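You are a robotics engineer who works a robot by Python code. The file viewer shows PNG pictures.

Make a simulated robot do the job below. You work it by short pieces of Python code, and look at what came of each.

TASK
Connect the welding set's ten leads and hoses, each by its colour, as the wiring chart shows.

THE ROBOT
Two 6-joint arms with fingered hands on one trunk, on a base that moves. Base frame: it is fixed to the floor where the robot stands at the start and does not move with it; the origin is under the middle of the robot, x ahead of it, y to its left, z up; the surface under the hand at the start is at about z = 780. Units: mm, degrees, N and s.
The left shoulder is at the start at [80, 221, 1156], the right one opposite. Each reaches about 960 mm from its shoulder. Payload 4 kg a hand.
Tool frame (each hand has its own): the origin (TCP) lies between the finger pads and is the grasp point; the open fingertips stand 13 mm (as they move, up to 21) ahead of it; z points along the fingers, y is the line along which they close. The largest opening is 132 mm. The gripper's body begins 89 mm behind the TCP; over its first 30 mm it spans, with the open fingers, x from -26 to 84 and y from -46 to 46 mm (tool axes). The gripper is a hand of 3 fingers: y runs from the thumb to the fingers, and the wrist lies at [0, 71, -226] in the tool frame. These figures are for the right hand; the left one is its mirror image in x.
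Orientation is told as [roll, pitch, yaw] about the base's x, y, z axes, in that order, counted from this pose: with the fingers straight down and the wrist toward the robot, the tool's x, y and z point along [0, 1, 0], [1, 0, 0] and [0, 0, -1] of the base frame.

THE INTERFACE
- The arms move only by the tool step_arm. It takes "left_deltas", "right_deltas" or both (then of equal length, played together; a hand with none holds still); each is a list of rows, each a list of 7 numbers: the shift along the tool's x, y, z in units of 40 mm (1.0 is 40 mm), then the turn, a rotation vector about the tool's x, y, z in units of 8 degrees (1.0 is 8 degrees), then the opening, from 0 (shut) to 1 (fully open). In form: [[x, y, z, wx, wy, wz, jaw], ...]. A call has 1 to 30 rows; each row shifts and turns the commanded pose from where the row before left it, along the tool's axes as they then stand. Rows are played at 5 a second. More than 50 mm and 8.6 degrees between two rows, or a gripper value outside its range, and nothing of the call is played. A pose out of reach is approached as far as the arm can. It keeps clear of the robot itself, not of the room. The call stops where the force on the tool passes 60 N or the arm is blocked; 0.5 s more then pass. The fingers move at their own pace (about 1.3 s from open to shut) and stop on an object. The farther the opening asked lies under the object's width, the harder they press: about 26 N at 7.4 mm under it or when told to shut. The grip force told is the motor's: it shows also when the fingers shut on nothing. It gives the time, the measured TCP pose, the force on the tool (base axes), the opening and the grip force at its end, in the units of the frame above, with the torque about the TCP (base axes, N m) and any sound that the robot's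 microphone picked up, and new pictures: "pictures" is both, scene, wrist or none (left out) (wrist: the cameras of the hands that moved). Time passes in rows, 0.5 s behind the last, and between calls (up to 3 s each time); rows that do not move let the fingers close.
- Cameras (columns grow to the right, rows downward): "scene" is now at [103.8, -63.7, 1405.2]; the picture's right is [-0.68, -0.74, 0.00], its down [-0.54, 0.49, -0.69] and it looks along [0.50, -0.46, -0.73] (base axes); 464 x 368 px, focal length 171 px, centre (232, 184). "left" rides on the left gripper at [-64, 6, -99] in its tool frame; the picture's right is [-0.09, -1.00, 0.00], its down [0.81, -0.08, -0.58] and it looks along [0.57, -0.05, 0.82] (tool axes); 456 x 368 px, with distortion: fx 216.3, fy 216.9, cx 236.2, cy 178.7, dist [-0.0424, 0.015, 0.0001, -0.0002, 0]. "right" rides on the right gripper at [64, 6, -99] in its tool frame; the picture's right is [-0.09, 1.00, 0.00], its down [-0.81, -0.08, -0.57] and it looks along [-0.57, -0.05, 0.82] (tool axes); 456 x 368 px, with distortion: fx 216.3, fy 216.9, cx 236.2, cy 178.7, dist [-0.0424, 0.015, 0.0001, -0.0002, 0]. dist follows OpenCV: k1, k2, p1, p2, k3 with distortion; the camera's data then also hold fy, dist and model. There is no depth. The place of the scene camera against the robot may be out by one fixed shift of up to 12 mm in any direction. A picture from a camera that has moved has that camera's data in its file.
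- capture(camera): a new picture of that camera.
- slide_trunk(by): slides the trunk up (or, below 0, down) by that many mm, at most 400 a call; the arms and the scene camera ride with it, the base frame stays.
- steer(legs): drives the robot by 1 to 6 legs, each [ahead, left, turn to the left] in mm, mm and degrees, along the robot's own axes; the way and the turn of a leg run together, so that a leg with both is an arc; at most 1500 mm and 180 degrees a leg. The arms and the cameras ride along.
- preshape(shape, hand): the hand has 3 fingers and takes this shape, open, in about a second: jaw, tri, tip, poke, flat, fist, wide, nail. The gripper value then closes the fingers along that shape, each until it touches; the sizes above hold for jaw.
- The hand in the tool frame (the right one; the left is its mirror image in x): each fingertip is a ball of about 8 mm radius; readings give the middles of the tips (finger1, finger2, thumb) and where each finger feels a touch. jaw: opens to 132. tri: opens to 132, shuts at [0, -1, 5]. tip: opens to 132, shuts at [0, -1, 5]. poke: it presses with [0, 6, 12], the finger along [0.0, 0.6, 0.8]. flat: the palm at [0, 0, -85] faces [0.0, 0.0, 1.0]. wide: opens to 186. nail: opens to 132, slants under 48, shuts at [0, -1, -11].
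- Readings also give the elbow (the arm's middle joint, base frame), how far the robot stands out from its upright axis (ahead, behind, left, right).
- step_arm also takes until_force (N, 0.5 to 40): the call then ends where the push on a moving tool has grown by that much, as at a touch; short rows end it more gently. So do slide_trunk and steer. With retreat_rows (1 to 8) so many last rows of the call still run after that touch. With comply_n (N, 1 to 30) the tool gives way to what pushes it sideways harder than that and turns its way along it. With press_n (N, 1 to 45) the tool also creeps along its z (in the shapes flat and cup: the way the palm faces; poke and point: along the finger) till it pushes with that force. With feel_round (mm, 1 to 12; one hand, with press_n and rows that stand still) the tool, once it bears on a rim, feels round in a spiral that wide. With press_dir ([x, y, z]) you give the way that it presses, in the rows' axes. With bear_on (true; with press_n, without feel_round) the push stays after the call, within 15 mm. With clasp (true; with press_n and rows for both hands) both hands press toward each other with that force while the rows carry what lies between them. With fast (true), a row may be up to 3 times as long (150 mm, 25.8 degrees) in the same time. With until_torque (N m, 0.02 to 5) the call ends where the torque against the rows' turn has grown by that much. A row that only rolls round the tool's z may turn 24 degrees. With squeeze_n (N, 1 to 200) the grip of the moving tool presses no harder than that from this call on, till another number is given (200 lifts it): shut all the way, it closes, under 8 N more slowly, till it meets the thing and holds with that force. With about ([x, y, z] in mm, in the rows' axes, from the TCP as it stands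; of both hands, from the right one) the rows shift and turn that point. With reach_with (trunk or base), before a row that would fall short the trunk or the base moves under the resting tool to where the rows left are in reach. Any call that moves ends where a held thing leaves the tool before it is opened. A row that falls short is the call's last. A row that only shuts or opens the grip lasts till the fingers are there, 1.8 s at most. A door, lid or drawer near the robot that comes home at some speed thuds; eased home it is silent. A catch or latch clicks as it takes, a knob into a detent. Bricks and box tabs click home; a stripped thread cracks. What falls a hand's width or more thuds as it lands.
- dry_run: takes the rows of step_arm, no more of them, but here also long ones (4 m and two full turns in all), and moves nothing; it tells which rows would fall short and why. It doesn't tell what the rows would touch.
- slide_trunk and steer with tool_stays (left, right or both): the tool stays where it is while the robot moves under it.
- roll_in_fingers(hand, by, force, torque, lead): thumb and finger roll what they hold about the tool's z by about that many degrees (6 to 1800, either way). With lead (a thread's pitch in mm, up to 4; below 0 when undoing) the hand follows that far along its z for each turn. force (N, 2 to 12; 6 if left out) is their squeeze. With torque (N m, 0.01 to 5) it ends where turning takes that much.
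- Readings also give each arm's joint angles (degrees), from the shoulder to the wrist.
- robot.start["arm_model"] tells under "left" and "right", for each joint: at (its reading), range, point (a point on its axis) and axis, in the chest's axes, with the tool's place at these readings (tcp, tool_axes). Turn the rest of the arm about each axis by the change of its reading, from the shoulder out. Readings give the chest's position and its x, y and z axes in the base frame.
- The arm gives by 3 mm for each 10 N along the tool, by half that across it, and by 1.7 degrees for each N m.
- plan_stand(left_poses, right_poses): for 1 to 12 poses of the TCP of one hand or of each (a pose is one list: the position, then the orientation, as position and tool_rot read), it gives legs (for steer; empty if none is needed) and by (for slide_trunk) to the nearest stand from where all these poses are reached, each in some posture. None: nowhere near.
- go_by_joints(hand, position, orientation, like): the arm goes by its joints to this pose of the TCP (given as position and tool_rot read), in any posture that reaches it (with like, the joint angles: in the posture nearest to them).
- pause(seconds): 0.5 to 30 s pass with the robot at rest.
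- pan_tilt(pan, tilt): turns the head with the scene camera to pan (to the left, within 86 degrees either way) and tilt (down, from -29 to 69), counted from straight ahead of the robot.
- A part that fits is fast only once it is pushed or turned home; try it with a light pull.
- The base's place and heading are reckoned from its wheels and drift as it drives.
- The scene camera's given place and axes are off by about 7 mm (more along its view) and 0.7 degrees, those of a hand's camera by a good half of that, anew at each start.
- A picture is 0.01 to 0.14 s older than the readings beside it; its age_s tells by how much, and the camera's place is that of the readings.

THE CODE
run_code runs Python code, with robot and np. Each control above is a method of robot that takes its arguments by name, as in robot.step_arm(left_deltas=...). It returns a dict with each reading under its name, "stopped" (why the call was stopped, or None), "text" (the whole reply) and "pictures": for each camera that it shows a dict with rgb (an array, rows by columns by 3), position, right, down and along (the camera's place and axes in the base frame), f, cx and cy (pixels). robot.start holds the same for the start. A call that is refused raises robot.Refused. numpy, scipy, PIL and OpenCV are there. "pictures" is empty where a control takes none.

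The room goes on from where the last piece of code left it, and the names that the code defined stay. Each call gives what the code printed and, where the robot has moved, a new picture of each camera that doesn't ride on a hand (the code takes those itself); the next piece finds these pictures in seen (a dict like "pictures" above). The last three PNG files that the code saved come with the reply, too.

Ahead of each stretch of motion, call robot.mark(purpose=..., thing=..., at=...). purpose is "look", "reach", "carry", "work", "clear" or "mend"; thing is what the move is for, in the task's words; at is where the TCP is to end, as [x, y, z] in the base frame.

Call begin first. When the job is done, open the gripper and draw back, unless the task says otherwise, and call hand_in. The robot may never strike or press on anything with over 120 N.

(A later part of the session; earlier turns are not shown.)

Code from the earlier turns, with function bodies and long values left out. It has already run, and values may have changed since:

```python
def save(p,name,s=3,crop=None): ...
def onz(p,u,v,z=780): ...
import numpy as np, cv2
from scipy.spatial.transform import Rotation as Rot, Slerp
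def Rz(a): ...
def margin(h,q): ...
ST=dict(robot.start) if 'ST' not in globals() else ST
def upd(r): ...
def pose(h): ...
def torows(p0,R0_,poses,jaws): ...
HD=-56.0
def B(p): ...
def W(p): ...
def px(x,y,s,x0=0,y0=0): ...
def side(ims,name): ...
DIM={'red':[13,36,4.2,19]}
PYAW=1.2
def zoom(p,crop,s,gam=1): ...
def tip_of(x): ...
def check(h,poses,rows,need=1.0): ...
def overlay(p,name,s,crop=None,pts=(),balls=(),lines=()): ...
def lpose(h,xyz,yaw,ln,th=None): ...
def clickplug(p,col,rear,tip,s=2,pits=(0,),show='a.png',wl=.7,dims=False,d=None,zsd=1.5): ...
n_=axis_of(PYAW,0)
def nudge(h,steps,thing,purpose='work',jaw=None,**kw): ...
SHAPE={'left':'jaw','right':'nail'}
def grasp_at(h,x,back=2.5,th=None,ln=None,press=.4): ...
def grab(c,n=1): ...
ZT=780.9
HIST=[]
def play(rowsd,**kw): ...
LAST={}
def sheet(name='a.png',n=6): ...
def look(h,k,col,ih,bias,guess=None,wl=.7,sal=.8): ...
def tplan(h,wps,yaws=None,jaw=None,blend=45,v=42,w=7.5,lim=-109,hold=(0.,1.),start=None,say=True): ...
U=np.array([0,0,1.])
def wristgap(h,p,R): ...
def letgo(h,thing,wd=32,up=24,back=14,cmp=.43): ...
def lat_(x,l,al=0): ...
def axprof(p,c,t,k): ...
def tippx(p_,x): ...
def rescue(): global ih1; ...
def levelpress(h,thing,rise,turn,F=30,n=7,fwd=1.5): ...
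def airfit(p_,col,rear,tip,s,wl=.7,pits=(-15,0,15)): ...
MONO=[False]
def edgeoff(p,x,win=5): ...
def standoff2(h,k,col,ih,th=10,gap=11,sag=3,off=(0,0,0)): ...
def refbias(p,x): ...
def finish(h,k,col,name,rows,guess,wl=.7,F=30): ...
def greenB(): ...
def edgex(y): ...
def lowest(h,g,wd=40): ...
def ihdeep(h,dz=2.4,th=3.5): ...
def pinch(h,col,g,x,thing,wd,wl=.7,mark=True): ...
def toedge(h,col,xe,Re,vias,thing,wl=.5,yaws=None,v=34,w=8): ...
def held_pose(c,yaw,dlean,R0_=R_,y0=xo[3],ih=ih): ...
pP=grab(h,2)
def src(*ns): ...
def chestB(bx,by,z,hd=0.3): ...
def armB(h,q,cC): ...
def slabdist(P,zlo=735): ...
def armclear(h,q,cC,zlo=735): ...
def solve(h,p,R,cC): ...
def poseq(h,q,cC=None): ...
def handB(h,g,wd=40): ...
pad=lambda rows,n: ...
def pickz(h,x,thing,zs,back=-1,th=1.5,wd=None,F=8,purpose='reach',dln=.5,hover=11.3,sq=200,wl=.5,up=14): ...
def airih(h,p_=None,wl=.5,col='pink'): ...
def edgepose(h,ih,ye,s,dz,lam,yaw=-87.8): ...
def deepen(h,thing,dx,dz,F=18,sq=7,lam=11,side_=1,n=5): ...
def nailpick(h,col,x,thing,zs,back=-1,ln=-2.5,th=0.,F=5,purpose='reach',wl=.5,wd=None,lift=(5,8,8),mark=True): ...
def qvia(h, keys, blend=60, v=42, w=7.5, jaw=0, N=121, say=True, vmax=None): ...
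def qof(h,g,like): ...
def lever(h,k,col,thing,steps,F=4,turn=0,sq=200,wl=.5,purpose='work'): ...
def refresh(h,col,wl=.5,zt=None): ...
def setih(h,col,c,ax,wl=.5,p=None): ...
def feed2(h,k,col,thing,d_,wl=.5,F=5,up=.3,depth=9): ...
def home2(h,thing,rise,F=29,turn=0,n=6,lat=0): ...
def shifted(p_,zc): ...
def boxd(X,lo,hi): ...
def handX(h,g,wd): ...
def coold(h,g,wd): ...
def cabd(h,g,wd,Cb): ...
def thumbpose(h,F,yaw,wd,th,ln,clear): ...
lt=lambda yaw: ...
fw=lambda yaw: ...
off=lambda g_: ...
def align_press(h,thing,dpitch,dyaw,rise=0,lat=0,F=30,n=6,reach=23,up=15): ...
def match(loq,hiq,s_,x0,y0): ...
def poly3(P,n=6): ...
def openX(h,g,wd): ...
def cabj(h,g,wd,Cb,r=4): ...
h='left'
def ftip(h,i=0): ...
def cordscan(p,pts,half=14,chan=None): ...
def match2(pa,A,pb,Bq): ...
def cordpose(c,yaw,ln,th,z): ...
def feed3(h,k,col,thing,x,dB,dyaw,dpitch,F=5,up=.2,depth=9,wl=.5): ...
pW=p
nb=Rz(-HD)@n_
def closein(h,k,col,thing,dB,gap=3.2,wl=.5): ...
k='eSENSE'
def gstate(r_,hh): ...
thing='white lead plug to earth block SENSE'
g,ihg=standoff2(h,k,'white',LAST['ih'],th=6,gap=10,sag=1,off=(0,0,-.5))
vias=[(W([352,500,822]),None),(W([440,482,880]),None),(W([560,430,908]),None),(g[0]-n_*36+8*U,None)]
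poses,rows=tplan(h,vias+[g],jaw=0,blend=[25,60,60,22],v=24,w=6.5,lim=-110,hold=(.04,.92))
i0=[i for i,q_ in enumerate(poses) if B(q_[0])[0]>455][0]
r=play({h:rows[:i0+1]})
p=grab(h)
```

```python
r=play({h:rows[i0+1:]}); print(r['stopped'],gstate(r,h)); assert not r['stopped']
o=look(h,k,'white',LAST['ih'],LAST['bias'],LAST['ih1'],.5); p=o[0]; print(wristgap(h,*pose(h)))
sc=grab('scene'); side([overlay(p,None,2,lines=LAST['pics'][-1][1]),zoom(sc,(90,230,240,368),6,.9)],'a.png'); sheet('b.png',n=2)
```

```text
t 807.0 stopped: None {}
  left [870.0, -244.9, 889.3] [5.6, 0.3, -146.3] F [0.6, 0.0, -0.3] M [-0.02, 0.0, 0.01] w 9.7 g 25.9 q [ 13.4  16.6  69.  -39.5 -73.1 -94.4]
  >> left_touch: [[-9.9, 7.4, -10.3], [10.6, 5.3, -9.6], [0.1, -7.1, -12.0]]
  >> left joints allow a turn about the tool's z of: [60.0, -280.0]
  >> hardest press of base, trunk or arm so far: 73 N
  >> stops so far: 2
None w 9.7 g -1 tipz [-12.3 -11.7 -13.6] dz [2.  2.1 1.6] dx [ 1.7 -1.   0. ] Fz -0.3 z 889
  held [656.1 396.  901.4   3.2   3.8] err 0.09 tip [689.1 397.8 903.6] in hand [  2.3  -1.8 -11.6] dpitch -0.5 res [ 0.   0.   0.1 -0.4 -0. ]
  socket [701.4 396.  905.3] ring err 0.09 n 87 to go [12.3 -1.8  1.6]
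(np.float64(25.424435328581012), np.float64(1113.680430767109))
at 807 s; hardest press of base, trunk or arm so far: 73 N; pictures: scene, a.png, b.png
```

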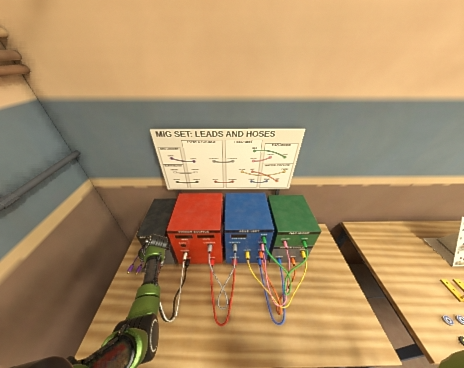

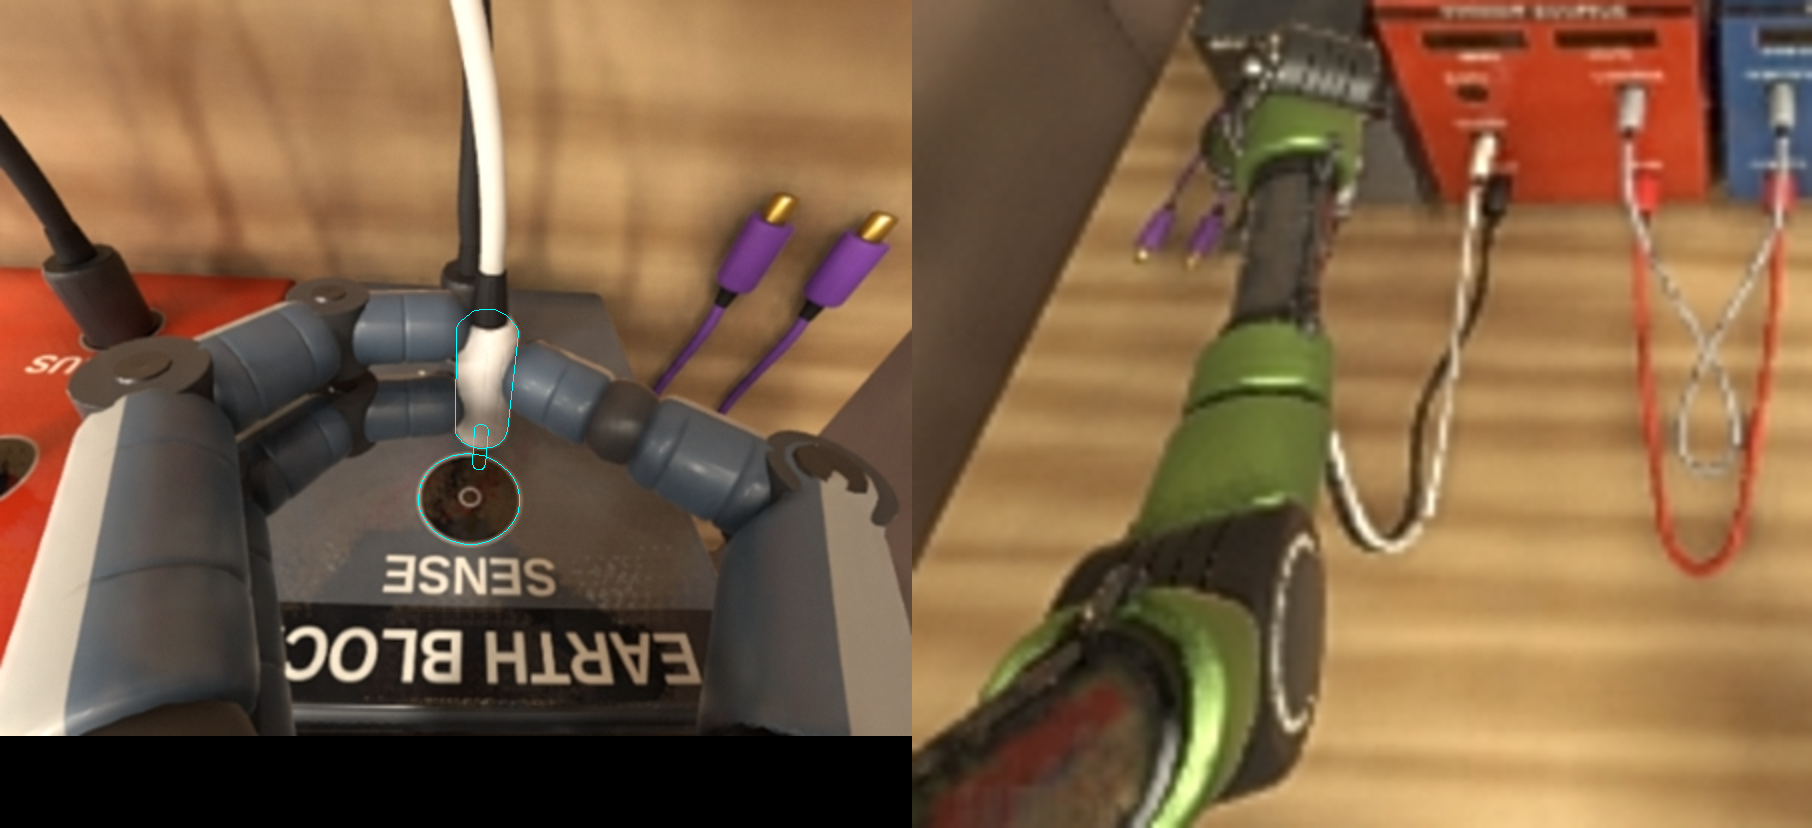

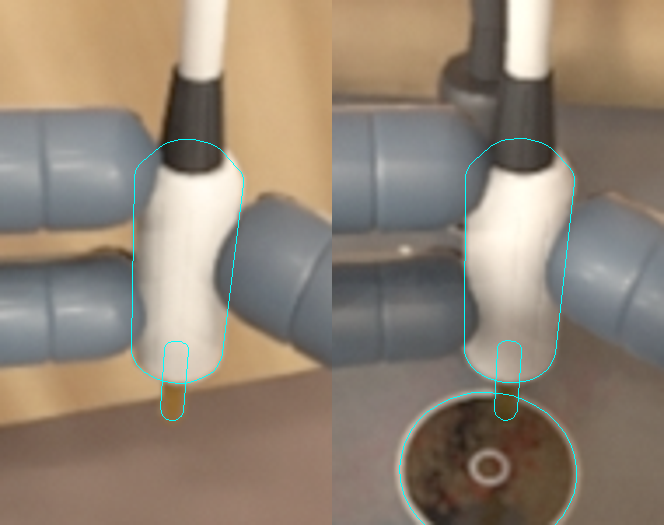

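```python
def closein2(h,k,col,thing,x,dB,dyaw=0,dpitch=0,roll=0,gap=3.2,up=.8,n=3,wl=.5):
    p0,R_=pose(h); tip=W(tip_of(x)); ax=np.cross(U,n_); poses=[]
    for t in np.array([.4,.8,1] if n==3 else np.linspace(0,1,n+1)[1:]):
        Rr=Rot.from_rotvec(n_*np.radians(roll*t)).as_matrix()@Rz(dyaw*t)@Rot.from_rotvec(-ax*np.radians(dpitch*t)).as_matrix()
        poses.append((tip+Rr@(p0-tip)+Rz(HD)@(dB-nb*gap+[0,0,up])*t,Rr@R_))
    rows=torows(p0,R_,poses,[0]*len(poses)); check(h,poses,rows,.5); print('  wrist',B(poses[-1][0]+poses[-1][1]@np.array([0,71,-226])))
    robot.mark(purpose='carry',thing=thing,at=poses[-1][0].round().tolist()); r=play({h:rows}); assert not r['stopped']; print(gstate(r,h))
    return look(h,k,col,LAST['ih'],LAST['bias'],LAST['ih1'],wl)
print(B(onz(sc,168.8,245.8,1125)),B(pose(h)[0]+pose(h)[1]@np.array([0,71,-226])))
Rr=Rot.from_rotvec(n_*np.radians(-10)).as_matrix(); print(Rz(-HD)@Rr@U)
o=closein2(h,k,'white',thing,o[1],o[4],dyaw=PYAW-o[1][3],dpitch=-2.2,roll=-10); p=o[0]
side([overlay(p,None,8,(195,135,280,275),lines=LAST['pics'][-1][1][:2]),zoom(p,(205,205,265,275),12,.55)],'a.png')
```

```text
[ 612.2  259.8 1125. ] [ 632.1  322.  1114.1]
[-0.   0.2  1. ]
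left margin 41.2 end q [  17.   21.   65.  -29.  -74. -102.]
  wrist [ 646.6  359.3 1128. ]
t 808.0 stopped: None {}
  left [873.2, -252.7, 892.9] [4.4, -9.9, -147.2] F [0.0, -1.1, 0.0] M [0.02, -0.01, 0.0] w 9.9 g 23.1 q [  17.2   20.5   65.6  -28.2  -73.9 -101.9]
  >> left_touch: [[-10.1, 7.4, -11.1], [10.9, 5.9, -9.9], [0.4, -6.8, -12.0]]
  >> left joints allow a turn about the tool's z of: [50.0, -80.0]
  >> hardest press of base, trunk or arm so far: 73 N
  >> stops so far: 2
w 9.9 g -1 tipz [-12.3 -11.7 -13.6] dz [1.2 1.8 1.6] dx [ 1.5 -0.7  0.3] Fz 0.0 z 893
  held [665.1 395.3 904.3   2.2   1.9] err 0.17 tip [698.2 396.6 905.5] in hand [  2.3  -2.  -11.5] dpitch -0.5 res [ 0.   0.   0.1 -0.3 -0. ]
  socket [701.3 396.4 905.4] ring err 0.10 n 79 to go [ 3.  -0.2 -0. ]
at 808 s; hardest press of base, trunk or arm so far: 73 N; pictures: scene, a.png
```

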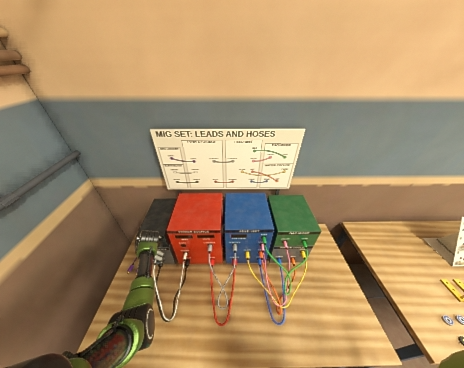

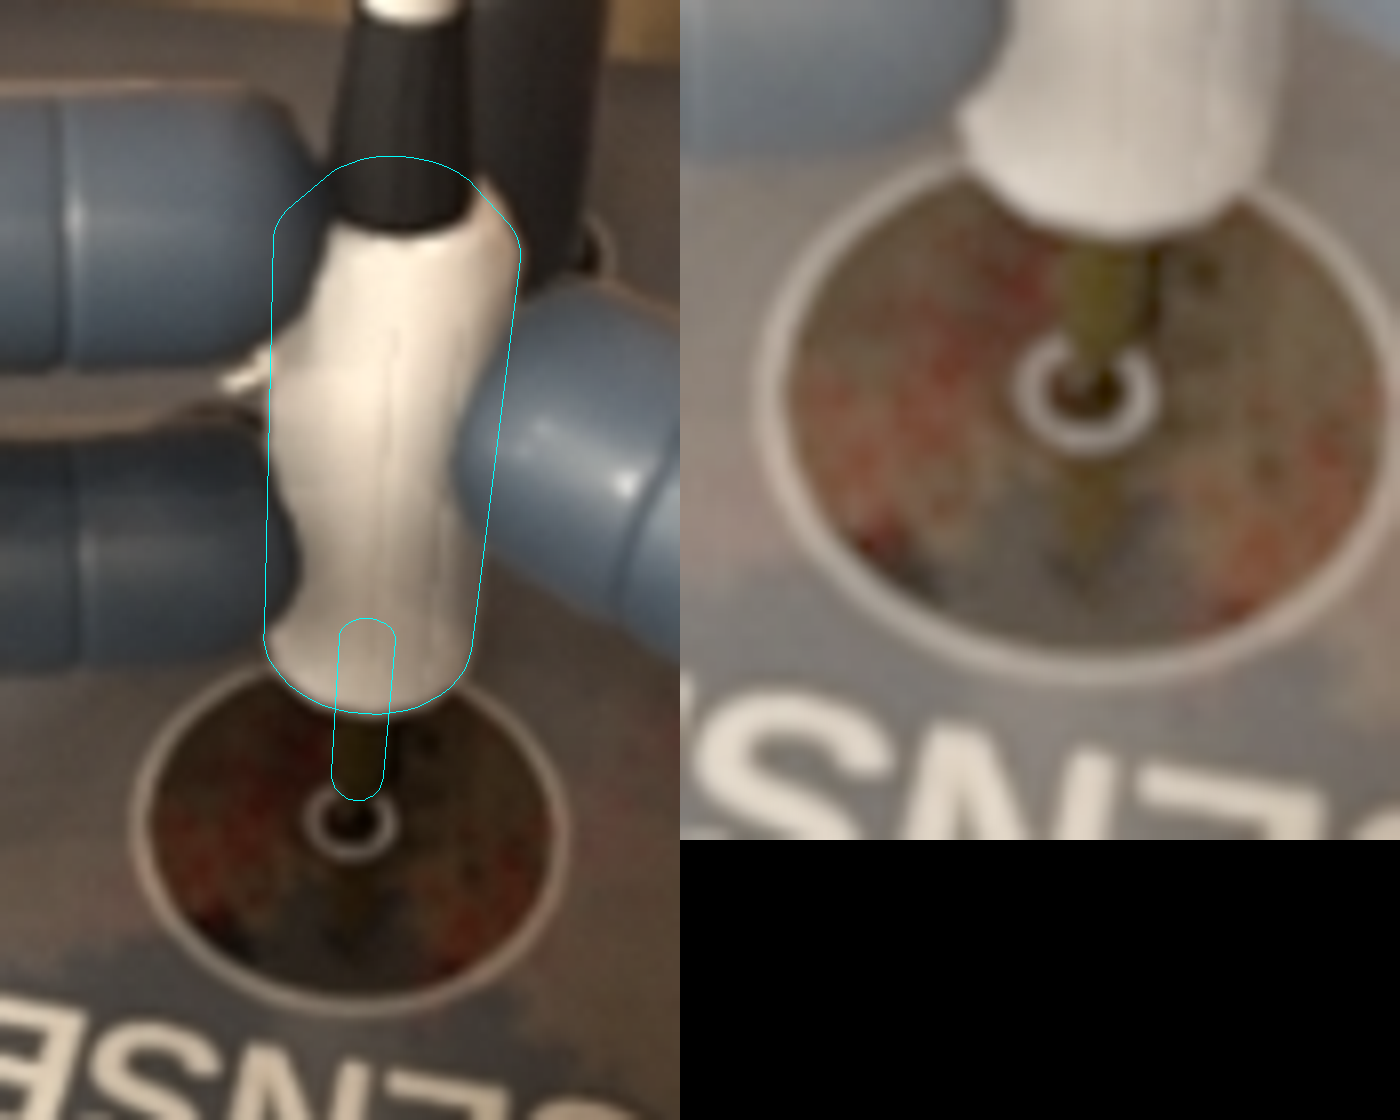

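```python
r,o=feed2(h,k,'white',thing,o[4],F=5,up=.6,depth=8.5); print(gstate(r,h))
```

```text
t 809.9 stopped: stopped in row 5 (left hand): the force on the tool changed by as much as was asked; the commanded pose now lies on the row's line, as far along as the tool got {}
  left [877.9, -258.9, 894.5] [4.4, -9.9, -147.3] F [-1.3, 0.8, -1.2] M [-0.01, 0.0, 0.05] w 9.8 g 26.1 q [  16.9   21.8   63.8  -28.3  -73.7 -101.4]
  >> left_touch: [[-9.6, 6.5, -10.4], [10.8, 4.6, -10.7], [0.3, -6.9, -12.5]]
  >> left joints allow a turn about the tool's z of: [60.0, -80.0]
  >> hardest press of base, trunk or arm so far: 73 N
  >> stops so far: 2
  >> stopped in row 5 (left hand): the force on the tool changed by as much as was asked; the commanded pose now lies on the row's line, as far along as the tool got
  went [7.3 0.4 1.3] F [-1.4 -0.6 -1.2] M [-0.6 -0.8  5. ]
  t 809.9 width 9.8 tips [[-11.9, 10.5, -13.0], [12.9, 9.5, -11.8], [0.0, -12.9, -13.4]] touch [[-9.6, 6.5, -10.4], [10.8, 4.6, -10.7], [0.3, -6.9, -12.5]] F [-1.4 -0.6 -1.2] M [-1. -1.  5.]
  held [672.8 395.6 905.2   3.2   1.2] err 0.24 tip [705.9 397.4 905.8] in hand [  2.3  -2.4 -11. ] dpitch -1.4 res [ 0.   0.   0.1 -0.2 -0.1]
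  socket [700.7 397.1 905.2] ring err 0.10 n 65 to go [-5.1 -0.2 -0.7]
w 9.8 g -1 tipz [-13.  -11.8 -13.4] dz [2.6 1.1 0.9] dx [ 2.3 -2.1  0.3] Fz -1.2 z 894
at 810 s; hardest press of base, trunk or arm so far: 73 N; pictures: scene, a.png
```

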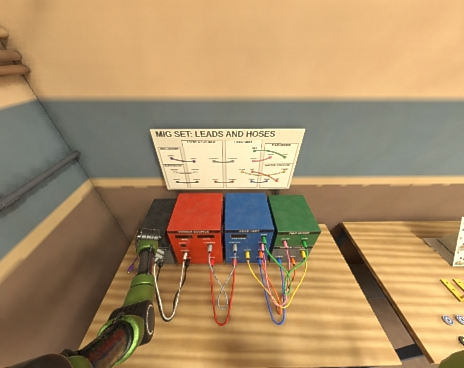

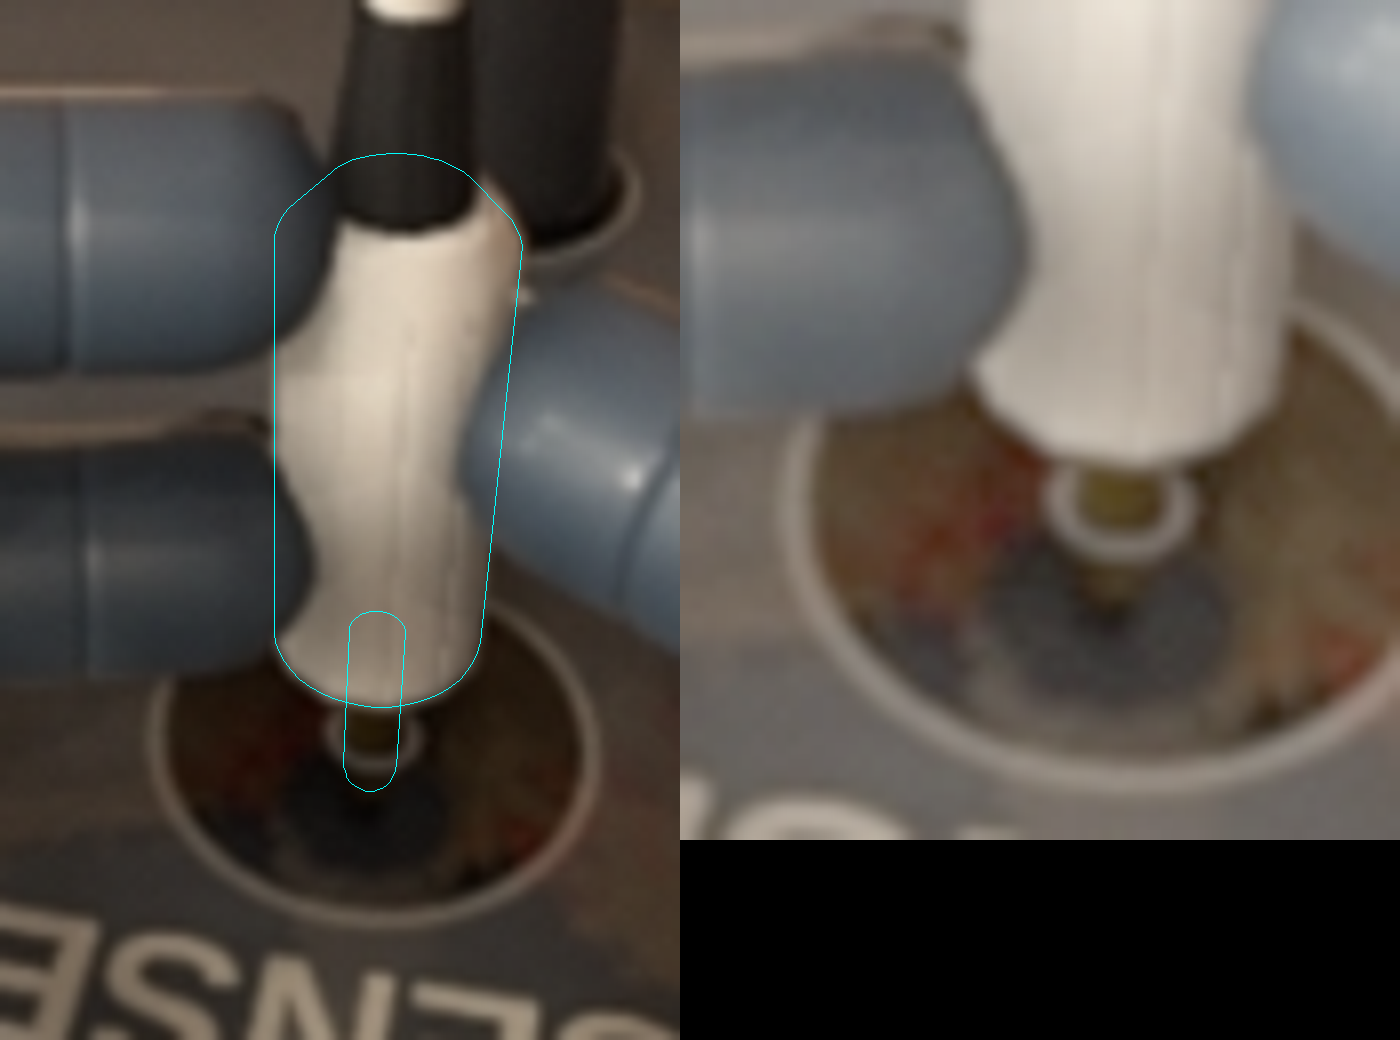

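```python
r,o=lever(h,k,'white',thing,[(0,0,-.4),(0,0,-.4),(0,0,-.2),(0,0,0)],F=11,turn=1); print(gstate(r,h),wristgap(h,*pose(h))); sheet(n=3)
```

```text
t 811.1 stopped: None {}
  left [881.1, -263.3, 893.6] [5.0, -10.1, -147.3] F [-4.3, 6.9, 0.6] M [-0.06, -0.09, 0.0] w 9.8 g 26.3 q [  16.9   22.3   62.8  -28.3  -72.7 -100.8]
  >> left_touch: [[-10.2, 6.2, -11.3], [10.6, 4.8, -10.2], [0.2, -6.9, -12.3]]
  >> left joints allow a turn about the tool's z of: [60.0, -70.0]
  >> hardest press of base, trunk or arm so far: 73 N
  >> stops so far: 2
  t 811.1 width 9.8 tips [[-11.9, 10.5, -13.0], [12.9, 9.5, -11.8], [0.0, -12.9, -13.4]] touch [[-10.2, 6.2, -11.3], [10.6, 4.8, -10.2], [0.2, -6.9, -12.3]] F [-8.1  0.3  0.6] M [  4. -10.   0.]
  went [ 5.   0.6 -1. ] None
  held [677.2 395.9 903.7   2.4   2.1] err 0.24 tip [710.3 397.3 904.9] in hand [  2.3  -2.5 -10.7] dpitch -1.1 res [ 0.   0.   0.  -0.1 -0.1]
  socket [701.5 397.2 904.2] ring err 0.09 n 59 to go [-8.8 -0.1 -0.7]
w 9.8 g -1 tipz [-13.  -11.8 -13.4] dz [1.7 1.6 1.1] dx [ 1.7 -2.3  0.2] Fz 0.6 z 894 (np.float64(-2.8991213541756053), np.float64(1126.9976525772947))
at 811 s; hardest press of base, trunk or arm so far: 73 N; pictures: scene, a.png
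```

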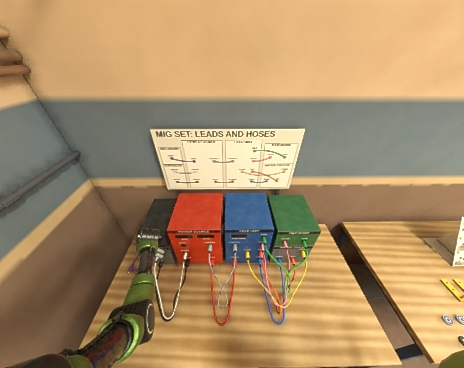

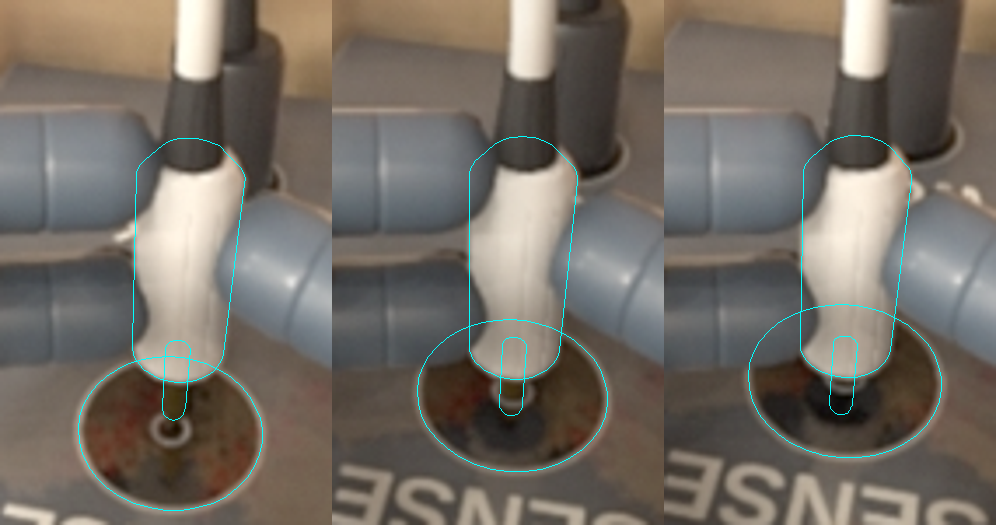

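```python
r=home2(h,thing,0,F=26,n=9,turn=3.6); print(wristgap(h,*pose(h)))
```

```text
t 813.1 stopped: None {'heard': 'snap'}
  left [884.8, -269.2, 894.1] [8.6, -10.0, -148.2] F [-11.0, 18.7, 1.0] M [-0.16, -0.11, 0.04] w 10.4 g 25.8 q [ 17.1  21.9  63.  -27.6 -69.4 -99.7]
  >> left_mean force: [-10.85, 17.05, 1.66]
  >> left_touch: [[-10.9, 7.7, -11.5], [11.2, 5.5, -11.4], [-0.4, -6.4, -12.6]]
  >> right_mean force: [-0.05, 0.25, -0.05]
  >> left joints allow a turn about the tool's z of: [50.0, -70.0]
  >> heard: snap
  >> hardest press of base, trunk or arm so far: 73 N
  >> stops so far: 2
  t 813.1 width 10.4 tips [[-12.2, 12.1, -12.3], [12.0, 10.8, -10.4], [0.4, -11.2, -14.4]] touch [[-10.9, 7.7, -11.5], [11.2, 5.5, -11.4], [-0.4, -6.4, -12.6]] F [-21.7   1.3   1. ] M [  0. -19.   4.]
  went [7.5 0.1 0.7] snap
t 814.0 stopped: None {}
  left [885.6, -267.7, 895.1] [9.4, -9.8, -148.4] F [4.2, -0.1, 0.3] M [0.04, 0.12, -0.01] w 10.2 g 26.2 q [  17.4   20.2   66.   -27.3  -69.6 -100.1]
  >> left_touch: [[-9.8, 7.2, -11.3], [11.0, 5.7, -10.6], [0.4, -6.0, -12.8]]
  >> left joints allow a turn about the tool's z of: [50.0, -90.0]
  >> hardest press of base, trunk or arm so far: 73 N
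  >> stops so far: 2
  pull: commanded 14.8, went [-1.4  1.2  0.7] F [2.4 3.4 0.3] width 10.2
(np.float64(6.622851802450455), np.float64(1126.4464238663973))
at 814 s; hardest press of base, trunk or arm so far: 73 N; pictures: scene, a.png
```

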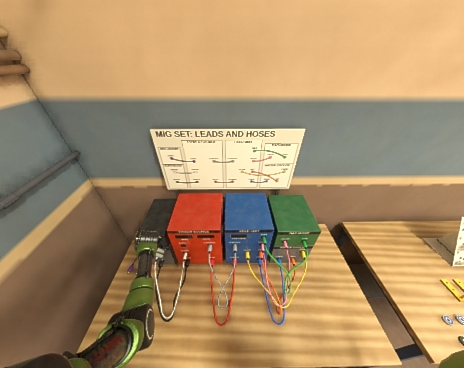

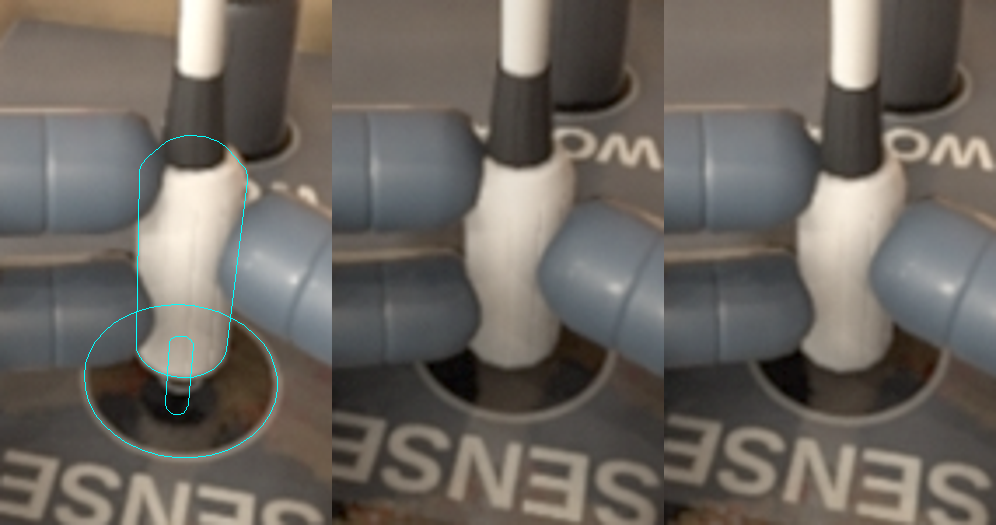

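```python
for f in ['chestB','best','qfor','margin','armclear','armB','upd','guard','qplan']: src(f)
print({k_:v for k_,v in ST.items() if 'stand' in k_ or 'base' in k_ or 'reach' in k_ or 'chest' in k_})
MONO[0]=False
pP=[q for q,_ in LAST['pics']][-6]; save(pP,'a.png',2)
```

```text
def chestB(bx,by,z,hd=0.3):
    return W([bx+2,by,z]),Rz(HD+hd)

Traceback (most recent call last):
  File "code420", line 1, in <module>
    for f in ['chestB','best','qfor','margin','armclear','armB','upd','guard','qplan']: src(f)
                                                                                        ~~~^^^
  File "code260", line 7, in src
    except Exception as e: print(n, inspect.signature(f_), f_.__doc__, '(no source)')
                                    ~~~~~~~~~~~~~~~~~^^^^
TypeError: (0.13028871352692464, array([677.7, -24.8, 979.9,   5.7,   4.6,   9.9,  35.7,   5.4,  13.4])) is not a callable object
at 814 s; hardest press of base, trunk or arm so far: 73 N; pictures: none, as the robot has not moved
```

```python
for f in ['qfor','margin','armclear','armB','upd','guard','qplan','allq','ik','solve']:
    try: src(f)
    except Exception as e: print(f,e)
print({k_:v for k_,v in ST.items() if 'stand' in k_ or 'base' in k_ or 'reach' in k_ or 'chest' in k_})
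print([ (j['range']) for j in robot.start['arm_model']['left']['joints']] if 'joints' in robot.start['arm_model']['left'] else robot.start['arm_model']['left'])
MONO[0]=False
pP=[q for q,_ in LAST['pics']][-7]; save(pP,'a.png',2)
```

```text
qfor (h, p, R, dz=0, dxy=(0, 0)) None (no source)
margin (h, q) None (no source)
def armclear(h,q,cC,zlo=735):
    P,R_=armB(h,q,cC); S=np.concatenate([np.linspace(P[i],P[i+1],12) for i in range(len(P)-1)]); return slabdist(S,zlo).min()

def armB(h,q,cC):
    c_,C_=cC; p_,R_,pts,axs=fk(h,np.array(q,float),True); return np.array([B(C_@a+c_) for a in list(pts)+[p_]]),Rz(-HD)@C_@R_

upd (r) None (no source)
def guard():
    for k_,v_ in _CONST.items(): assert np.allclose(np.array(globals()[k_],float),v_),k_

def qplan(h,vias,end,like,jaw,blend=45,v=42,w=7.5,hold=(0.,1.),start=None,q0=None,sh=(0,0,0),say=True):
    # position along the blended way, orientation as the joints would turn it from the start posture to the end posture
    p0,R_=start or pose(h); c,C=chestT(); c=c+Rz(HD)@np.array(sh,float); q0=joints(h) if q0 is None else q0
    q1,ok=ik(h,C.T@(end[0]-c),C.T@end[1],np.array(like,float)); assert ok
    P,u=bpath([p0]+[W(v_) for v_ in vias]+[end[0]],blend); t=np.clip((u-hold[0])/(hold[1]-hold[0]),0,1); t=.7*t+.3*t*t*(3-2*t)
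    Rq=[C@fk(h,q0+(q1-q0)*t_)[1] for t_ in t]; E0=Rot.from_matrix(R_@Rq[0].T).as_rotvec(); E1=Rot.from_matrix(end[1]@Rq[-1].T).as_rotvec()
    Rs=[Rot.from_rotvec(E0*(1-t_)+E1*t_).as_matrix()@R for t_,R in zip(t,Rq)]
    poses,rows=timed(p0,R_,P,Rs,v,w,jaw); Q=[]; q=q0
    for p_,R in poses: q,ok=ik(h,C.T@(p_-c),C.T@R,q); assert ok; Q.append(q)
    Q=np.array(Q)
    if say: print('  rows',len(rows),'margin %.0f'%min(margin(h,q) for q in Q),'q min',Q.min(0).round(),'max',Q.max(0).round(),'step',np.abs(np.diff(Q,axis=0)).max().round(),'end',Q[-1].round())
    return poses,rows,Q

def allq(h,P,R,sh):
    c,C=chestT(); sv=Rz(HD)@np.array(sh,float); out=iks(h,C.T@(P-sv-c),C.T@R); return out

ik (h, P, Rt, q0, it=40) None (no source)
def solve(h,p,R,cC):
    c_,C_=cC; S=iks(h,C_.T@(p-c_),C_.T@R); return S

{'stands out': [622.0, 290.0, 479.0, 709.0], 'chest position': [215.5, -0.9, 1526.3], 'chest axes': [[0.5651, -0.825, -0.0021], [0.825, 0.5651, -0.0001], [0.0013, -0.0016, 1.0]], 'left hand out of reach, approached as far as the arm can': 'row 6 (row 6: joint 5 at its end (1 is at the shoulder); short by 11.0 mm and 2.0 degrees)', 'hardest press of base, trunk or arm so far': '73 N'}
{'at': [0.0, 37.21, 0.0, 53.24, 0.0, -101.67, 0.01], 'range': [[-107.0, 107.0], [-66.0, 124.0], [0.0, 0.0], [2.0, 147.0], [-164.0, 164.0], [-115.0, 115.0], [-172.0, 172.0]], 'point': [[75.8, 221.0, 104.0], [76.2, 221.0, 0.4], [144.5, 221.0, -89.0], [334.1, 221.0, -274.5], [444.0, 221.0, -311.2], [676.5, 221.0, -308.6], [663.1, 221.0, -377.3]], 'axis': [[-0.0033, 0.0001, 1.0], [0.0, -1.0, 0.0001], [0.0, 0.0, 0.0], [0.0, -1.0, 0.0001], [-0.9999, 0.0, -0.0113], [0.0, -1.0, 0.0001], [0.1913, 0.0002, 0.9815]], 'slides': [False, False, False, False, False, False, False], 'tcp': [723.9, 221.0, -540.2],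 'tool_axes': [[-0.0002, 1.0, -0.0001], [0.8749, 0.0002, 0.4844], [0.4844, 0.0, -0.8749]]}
at 814 s; hardest press of base, trunk or arm so far: 73 N; pictures: a.png
```

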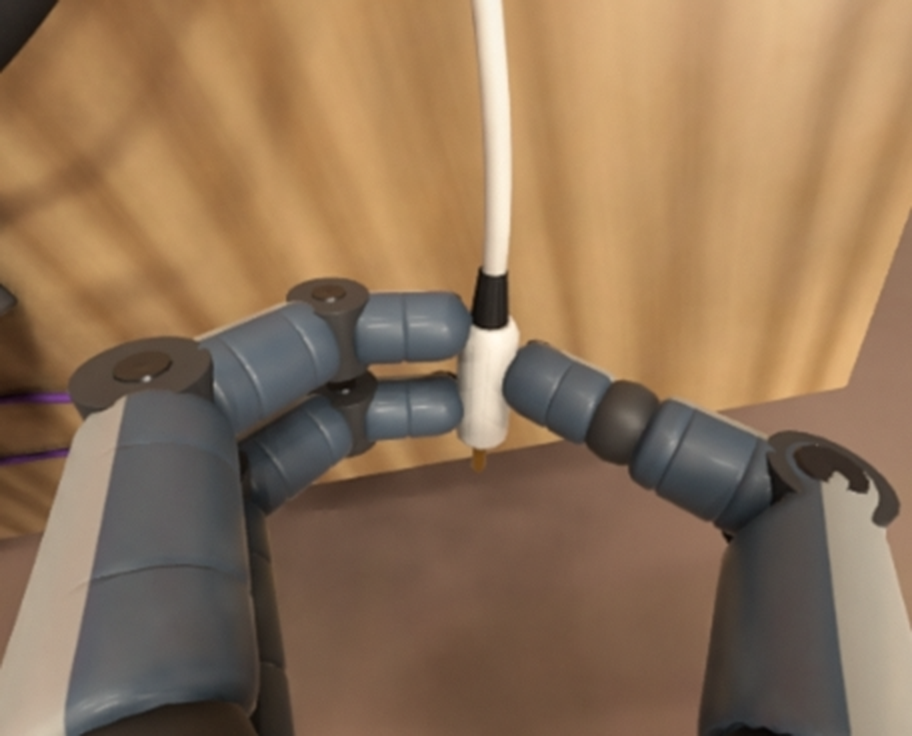

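```python
pP=[q for q,_ in LAST['pics']][-6]
P1=clickplug(pP,'purple',(733,285),(786,197),2,d=[9.4,35,4.6,15],dims=True,wl=.5,show='a.png')
P2=clickplug(pP,'purple',(822,298),(885,215),2,d=[9.4,35,4.6,15],dims=True,wl=.5,show='b.png')
def bestq(h,g,cC):
    S=solve(h,g[0],g[1],cC); S=[(round(float(margin(h,q)),0),np.round(q)) for q in (S or [])]
    return max(S,key=lambda a:a[0]) if S else (-99,None)
sh_=SHAPE[h]; SHAPE[h]='jaw'
gP=[grasp_at(h,np.r_[X_[:2],ZT+9.4,X_[3:]],back=1,th=1.2,ln=0) for X_ in (P1,P2)]
ihn=(np.array([1,-1,2.5]),np.array([1.,0,.02]))
gS=[standoff2(h,k_,'purple',ihn,th=6.5,gap=-15,sag=0)[0] for k_ in ('pDATA','logDATA')]
gL=grasp_at(h,np.r_[420,540,ZT+9.4,100,0,DIM['purple']],back=1,th=1.2,ln=0); SHAPE[h]=sh_
import time as _t; t0=_t.time()
for bx,by in [(84,-15),(84,135),(150,135),(150,200),(110,200)]:
    print((bx,by),'P1',[(z,bestq(h,gP[0],chestB(bx,by,z))[0]) for z in (1250,1300,1350,1400,1450)],'P2',[(z,bestq(h,gP[1],chestB(bx,by,z))[0]) for z in (1250,1300,1350,1400,1450)])
    print('      sockets',[(z,[bestq(h,g_,chestB(bx,by,z))[0] for g_ in gS+[gL]]) for z in (1450,1527,1585)])
print(_t.time()-t0)
```

```text
purple [667.3 529.2 790.3 176.6   0.    9.5  34.6   1.7  11.2] err 0.15 click length 45.4
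purple [671.3 579.4 790.3 175.8   0.    9.5  34.3   1.8  11.7] err 0.11 click length 45.0
(84, -15) P1 [(1250, -5.0), (1300, 4.0), (1350, -99), (1400, -99), (1450, -99)] P2 [(1250, -99), (1300, -99), (1350, -99), (1400, -99), (1450, -99)]
      sockets [(1450, [10.0, 18.0, 1.0]), (1527, [19.0, 28.0, 16.0]), (1585, [26.0, 35.0, -99])]
(84, 135) P1 [(1250, -7.0), (1300, -2.0), (1350, 5.0), (1400, 13.0), (1450, 25.0)] P2 [(1250, -8.0), (1300, -2.0), (1350, 6.0), (1400, 16.0), (1450, -99)]
      sockets [(1450, [1.0, 7.0, -9.0]), (1527, [10.0, 16.0, 5.0]), (1585, [18.0, 23.0, 17.0])]
(150, 135) P1 [(1250, -14.0), (1300, -8.0), (1350, -2.0), (1400, 5.0), (1450, 13.0)] P2 [(1250, -99), (1300, -9.0), (1350, -3.0), (1400, 5.0), (1450, 14.0)]
      sockets [(1450, [-4.0, 4.0, -7.0]), (1527, [5.0, 13.0, 5.0]), (1585, [12.0, 20.0, 16.0])]
(150, 200) P1 [(1250, -11.0), (1300, -5.0), (1350, 1.0), (1400, 7.0), (1450, 15.0)] P2 [(1250, -13.0), (1300, -8.0), (1350, -1.0), (1400, 6.0), (1450, 13.0)]
      sockets [(1450, [-7.0, -1.0, -10.0]), (1527, [2.0, 8.0, 3.0]), (1585, [10.0, 15.0, 13.0])]
(110, 200) P1 [(1250, -8.0), (1300, -2.0), (1350, 4.0), (1400, 11.0), (1450, 19.0)] P2 [(1250, -10.0), (1300, -4.0), (1350, 2.0), (1400, 10.0), (1450, 19.0)]
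      sockets [(1450, [-3.0, 1.0, -11.0]), (1527, [6.0, 10.0, 2.0]), (1585, [14.0, 17.0, 13.0])]
10.316490173339844
at 814 s; hardest press of base, trunk or arm so far: 73 N; pictures: a.png, b.png
```

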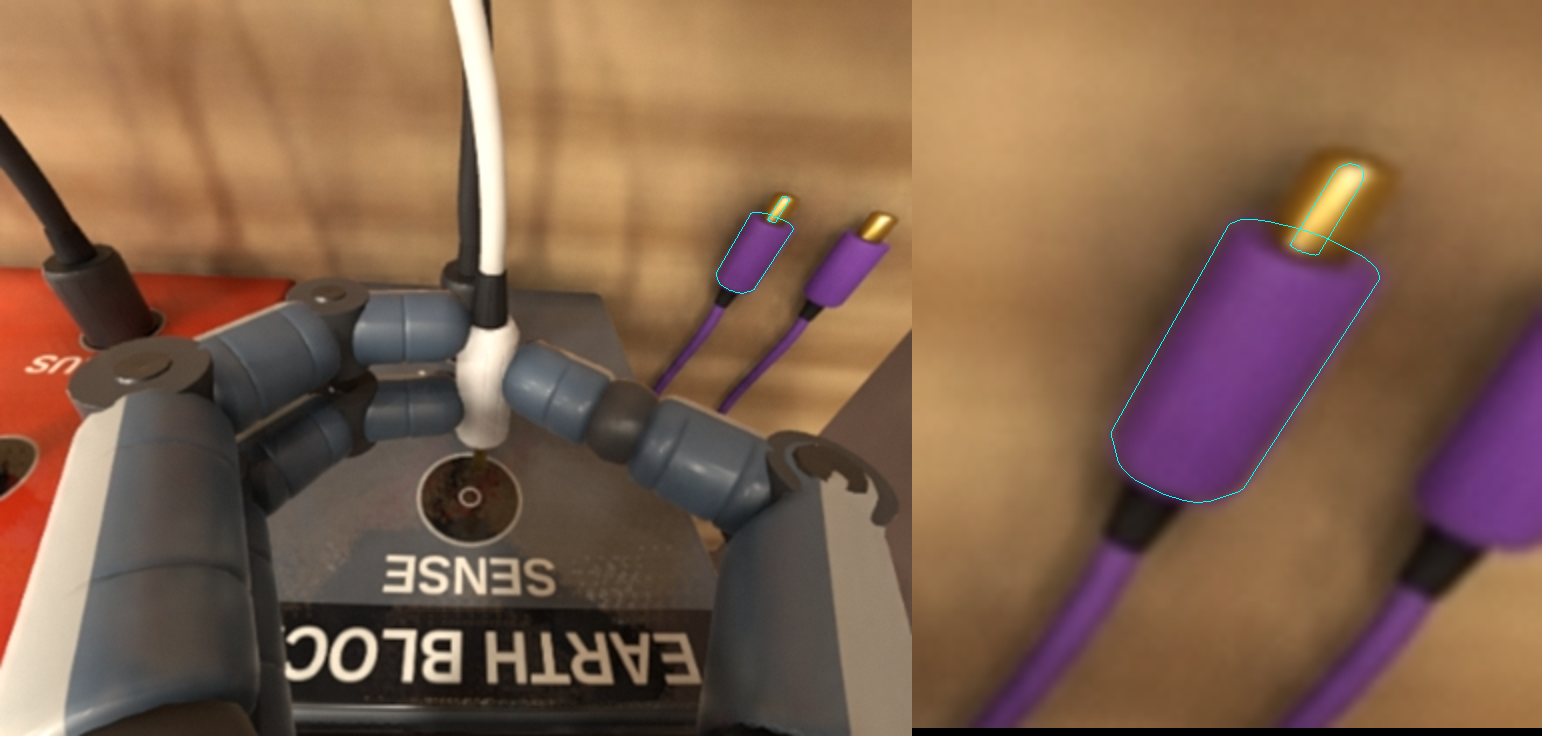

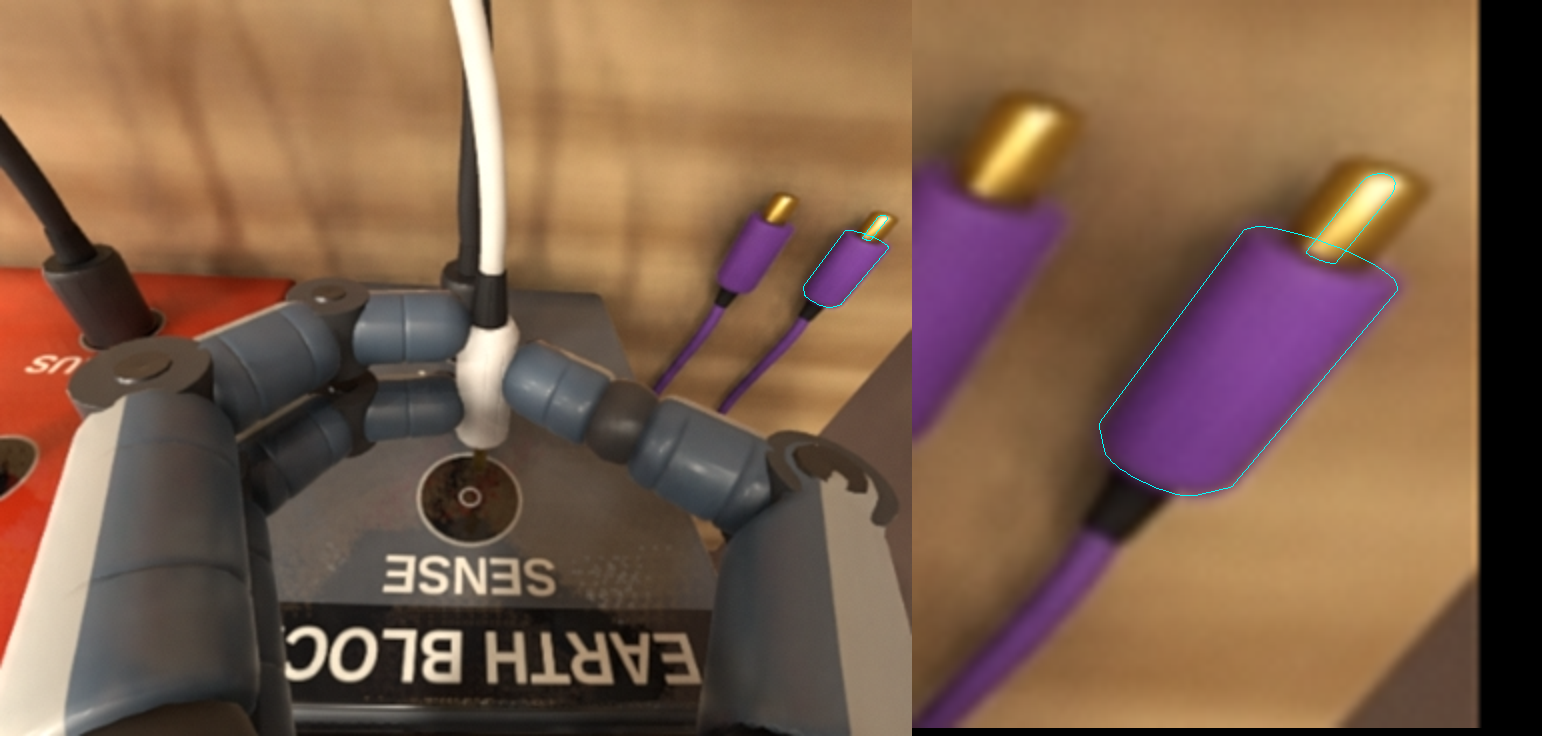

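```python
DIM['purple']=[9.5,34.5,4.7,12.8]
for X_ in (P1,P2): X_[5:]=DIM['purple']; X_[2]=ZT+9.5
pq=LAST['pics'][0][0]
side([zoom(pW,(330,40,456,240),5,.6),zoom(pq,(330,100,456,300),5,.6)],'a.png')
for z in (0,100,300,500,700): print(z,[B(onz(pW,*px(*u,2),z)).round().tolist() for u in [(850,272),(908,305),(735,290),(880,335)]],[B(onz(pq,*px(*u,2),z)).round().tolist() for u in [(738,410),(910,385)]])
print(ST['left_elbow'],B(ST['left_elbow']),B(ST['right_elbow']),B(ST['right_position']))
```

```text
0 [[-665.0, 684.0, -0.0], [-895.0, 722.0, 0.0], [-407.0, 799.0, 0.0], [-897.0, 817.0, 0.0]] [[-767.0, 706.0, 0.0], [-1132.0, 367.0, 0.0]]
100 [[-551.0, 665.0, 100.0], [-757.0, 698.0, 100.0], [-321.0, 768.0, 100.0], [-758.0, 784.0, 100.0]] [[-635.0, 677.0, 100.0], [-958.0, 377.0, 100.0]]
300 [[-323.0, 627.0, 300.0], [-479.0, 652.0, 300.0], [-150.0, 705.0, 300.0], [-480.0, 716.0, 300.0]] [[-370.0, 619.0, 300.0], [-609.0, 397.0, 300.0]]
500 [[-96.0, 588.0, 500.0], [-201.0, 606.0, 500.0], [22.0, 641.0, 500.0], [-202.0, 649.0, 500.0]] [[-105.0, 562.0, 500.0], [-261.0, 417.0, 500.0]]
700 [[132.0, 550.0, 700.0], [77.0, 559.0, 700.0], [194.0, 578.0, 700.0], [77.0, 582.0, 700.0]] [[160.0, 504.0, 700.0], [88.0, 437.0, 700.0]]
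[572.0, -43.2, 1187.2] [ 321.   258.8 1187.2] [ 163.  -258.4 1153. ] [ 245.8 -707.4 1021.5]
at 814 s; hardest press of base, trunk or arm so far: 73 N; pictures: a.png
```

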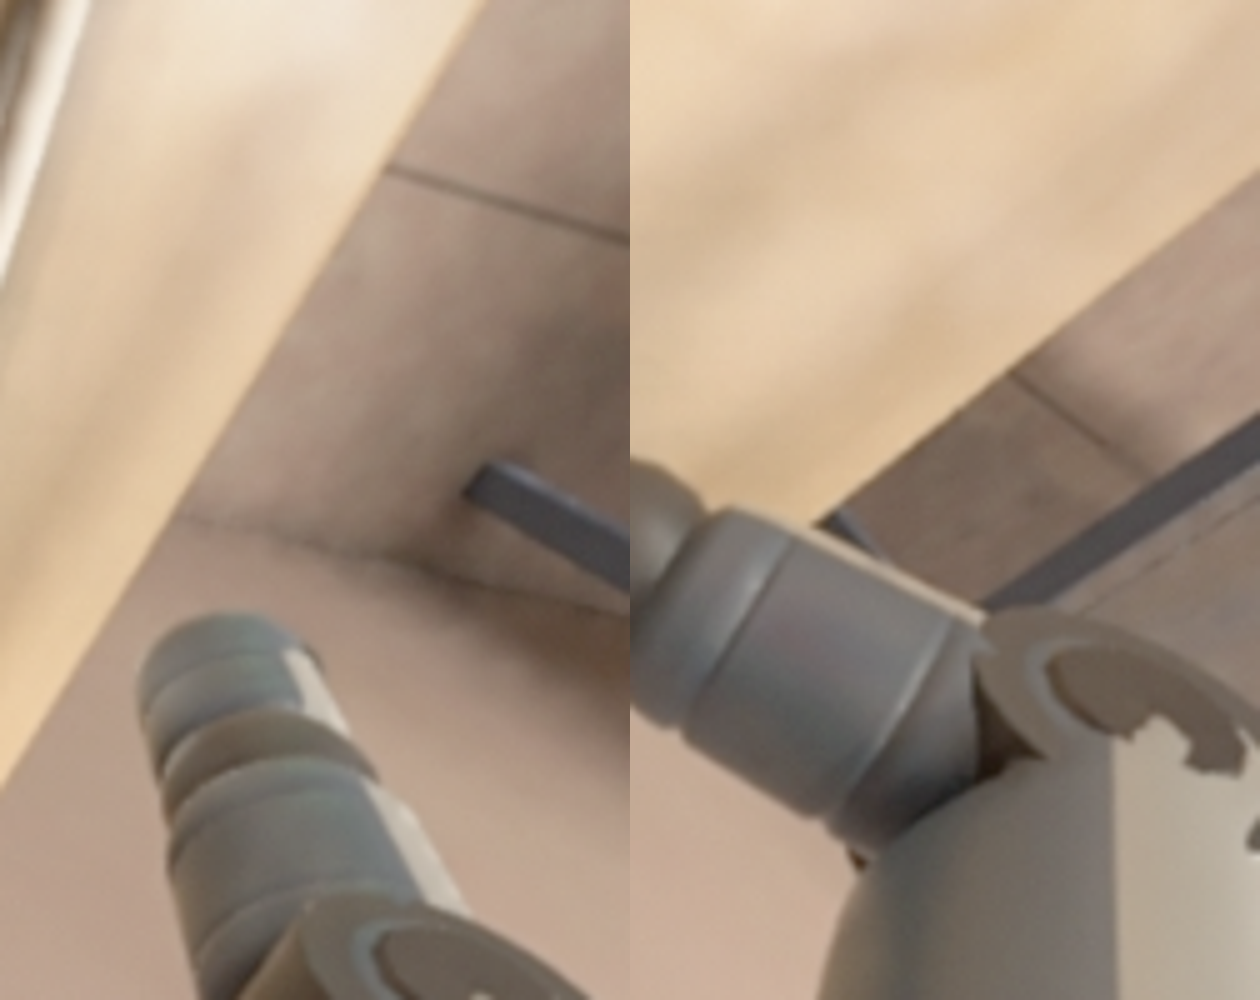

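```python
thing_w=thing
r=letgo(h,thing,wd=28,up=30,back=22)
g1=lpose(h,[615,415,0],45,0,10); g1[0][2]=985
poses,rows=tplan(h,[g1],jaw=28/132,v=30,lim=-110); check(h,poses,rows,.5); print([(B(q_[0]).round(0).tolist(),round(wristgap(h,*q_)[0])) for q_ in poses])
thing='purple lead plug'
robot.mark(purpose='reach',thing=thing,at=gP[1][0].round().tolist())
r=play({h:rows}); assert not r['stopped']
r=robot.steer(legs=[[0,150,0]]); upd(r); print(r['stopped'],B(r['left_position']),B(r['chest position']),r['text'][:300])
```

```text
t 816.0 stopped: None {}
  left [874.4, -239.7, 924.6] [9.2, -9.9, -148.2] F [-0.4, -0.2, 0.2] M [0.03, 0.02, -0.01] w 27.8 g 0.0 q [  19.2   15.4   77.9  -25.7  -75.4 -105.3]
  >> left joints allow a turn about the tool's z of: [50.0, -90.0]
  >> hardest press of base, trunk or arm so far: 73 N
  >> stops so far: 2
  max tilt 0 left margin 5.3 end q [  15.   18.   83.  -42. -110.  -68.]
[([649.0, 401.0, 931.0], 34), ([643.0, 404.0, 940.0], 35), ([638.0, 406.0, 948.0], 34), ([633.0, 408.0, 956.0], 31), ([629.0, 409.0, 963.0], 26), ([623.0, 412.0, 972.0], 20), ([618.0, 414.0, 980.0], 14), ([615.0, 415.0, 985.0], 12)]
t 818.9 stopped: None {}
  left [865.8, -201.9, 984.9] [9.9, 0.5, -101.0] F [-0.6, -0.6, -0.4] M [0.0, -0.03, 0.01] w 27.8 g 0.1 q [  14.5   17.7   83.   -42.  -110.2  -68. ]
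  >> left joints allow a turn about the tool's z of: [100.0, -10.0]
  >> hardest press of base, trunk or arm so far: 73 N
  >> stops so far: 2
None [615.6 566.6 985.4] [  84.7  140.7 1526.7] time: 820.9
left_position: [992.0, -115.3, 985.4]
left_tool_rot: [9.8, 0.4, -101.0]
left_ft_force: [-0.5, 0.3, -0.1]
left_moment: [0.02, 0.01, 0.01]
left_gripper_width: 27.8
left_finger_force: 0.0
left_shape: nail
left_fingertips: [[-11.6, 22.7, -11.0], [12.2, 22.4, -10.8], [0.0, -22.6, -12.8]]
left
at 821 s; hardest press of base, trunk or arm so far: 73 N; pictures: scene
```

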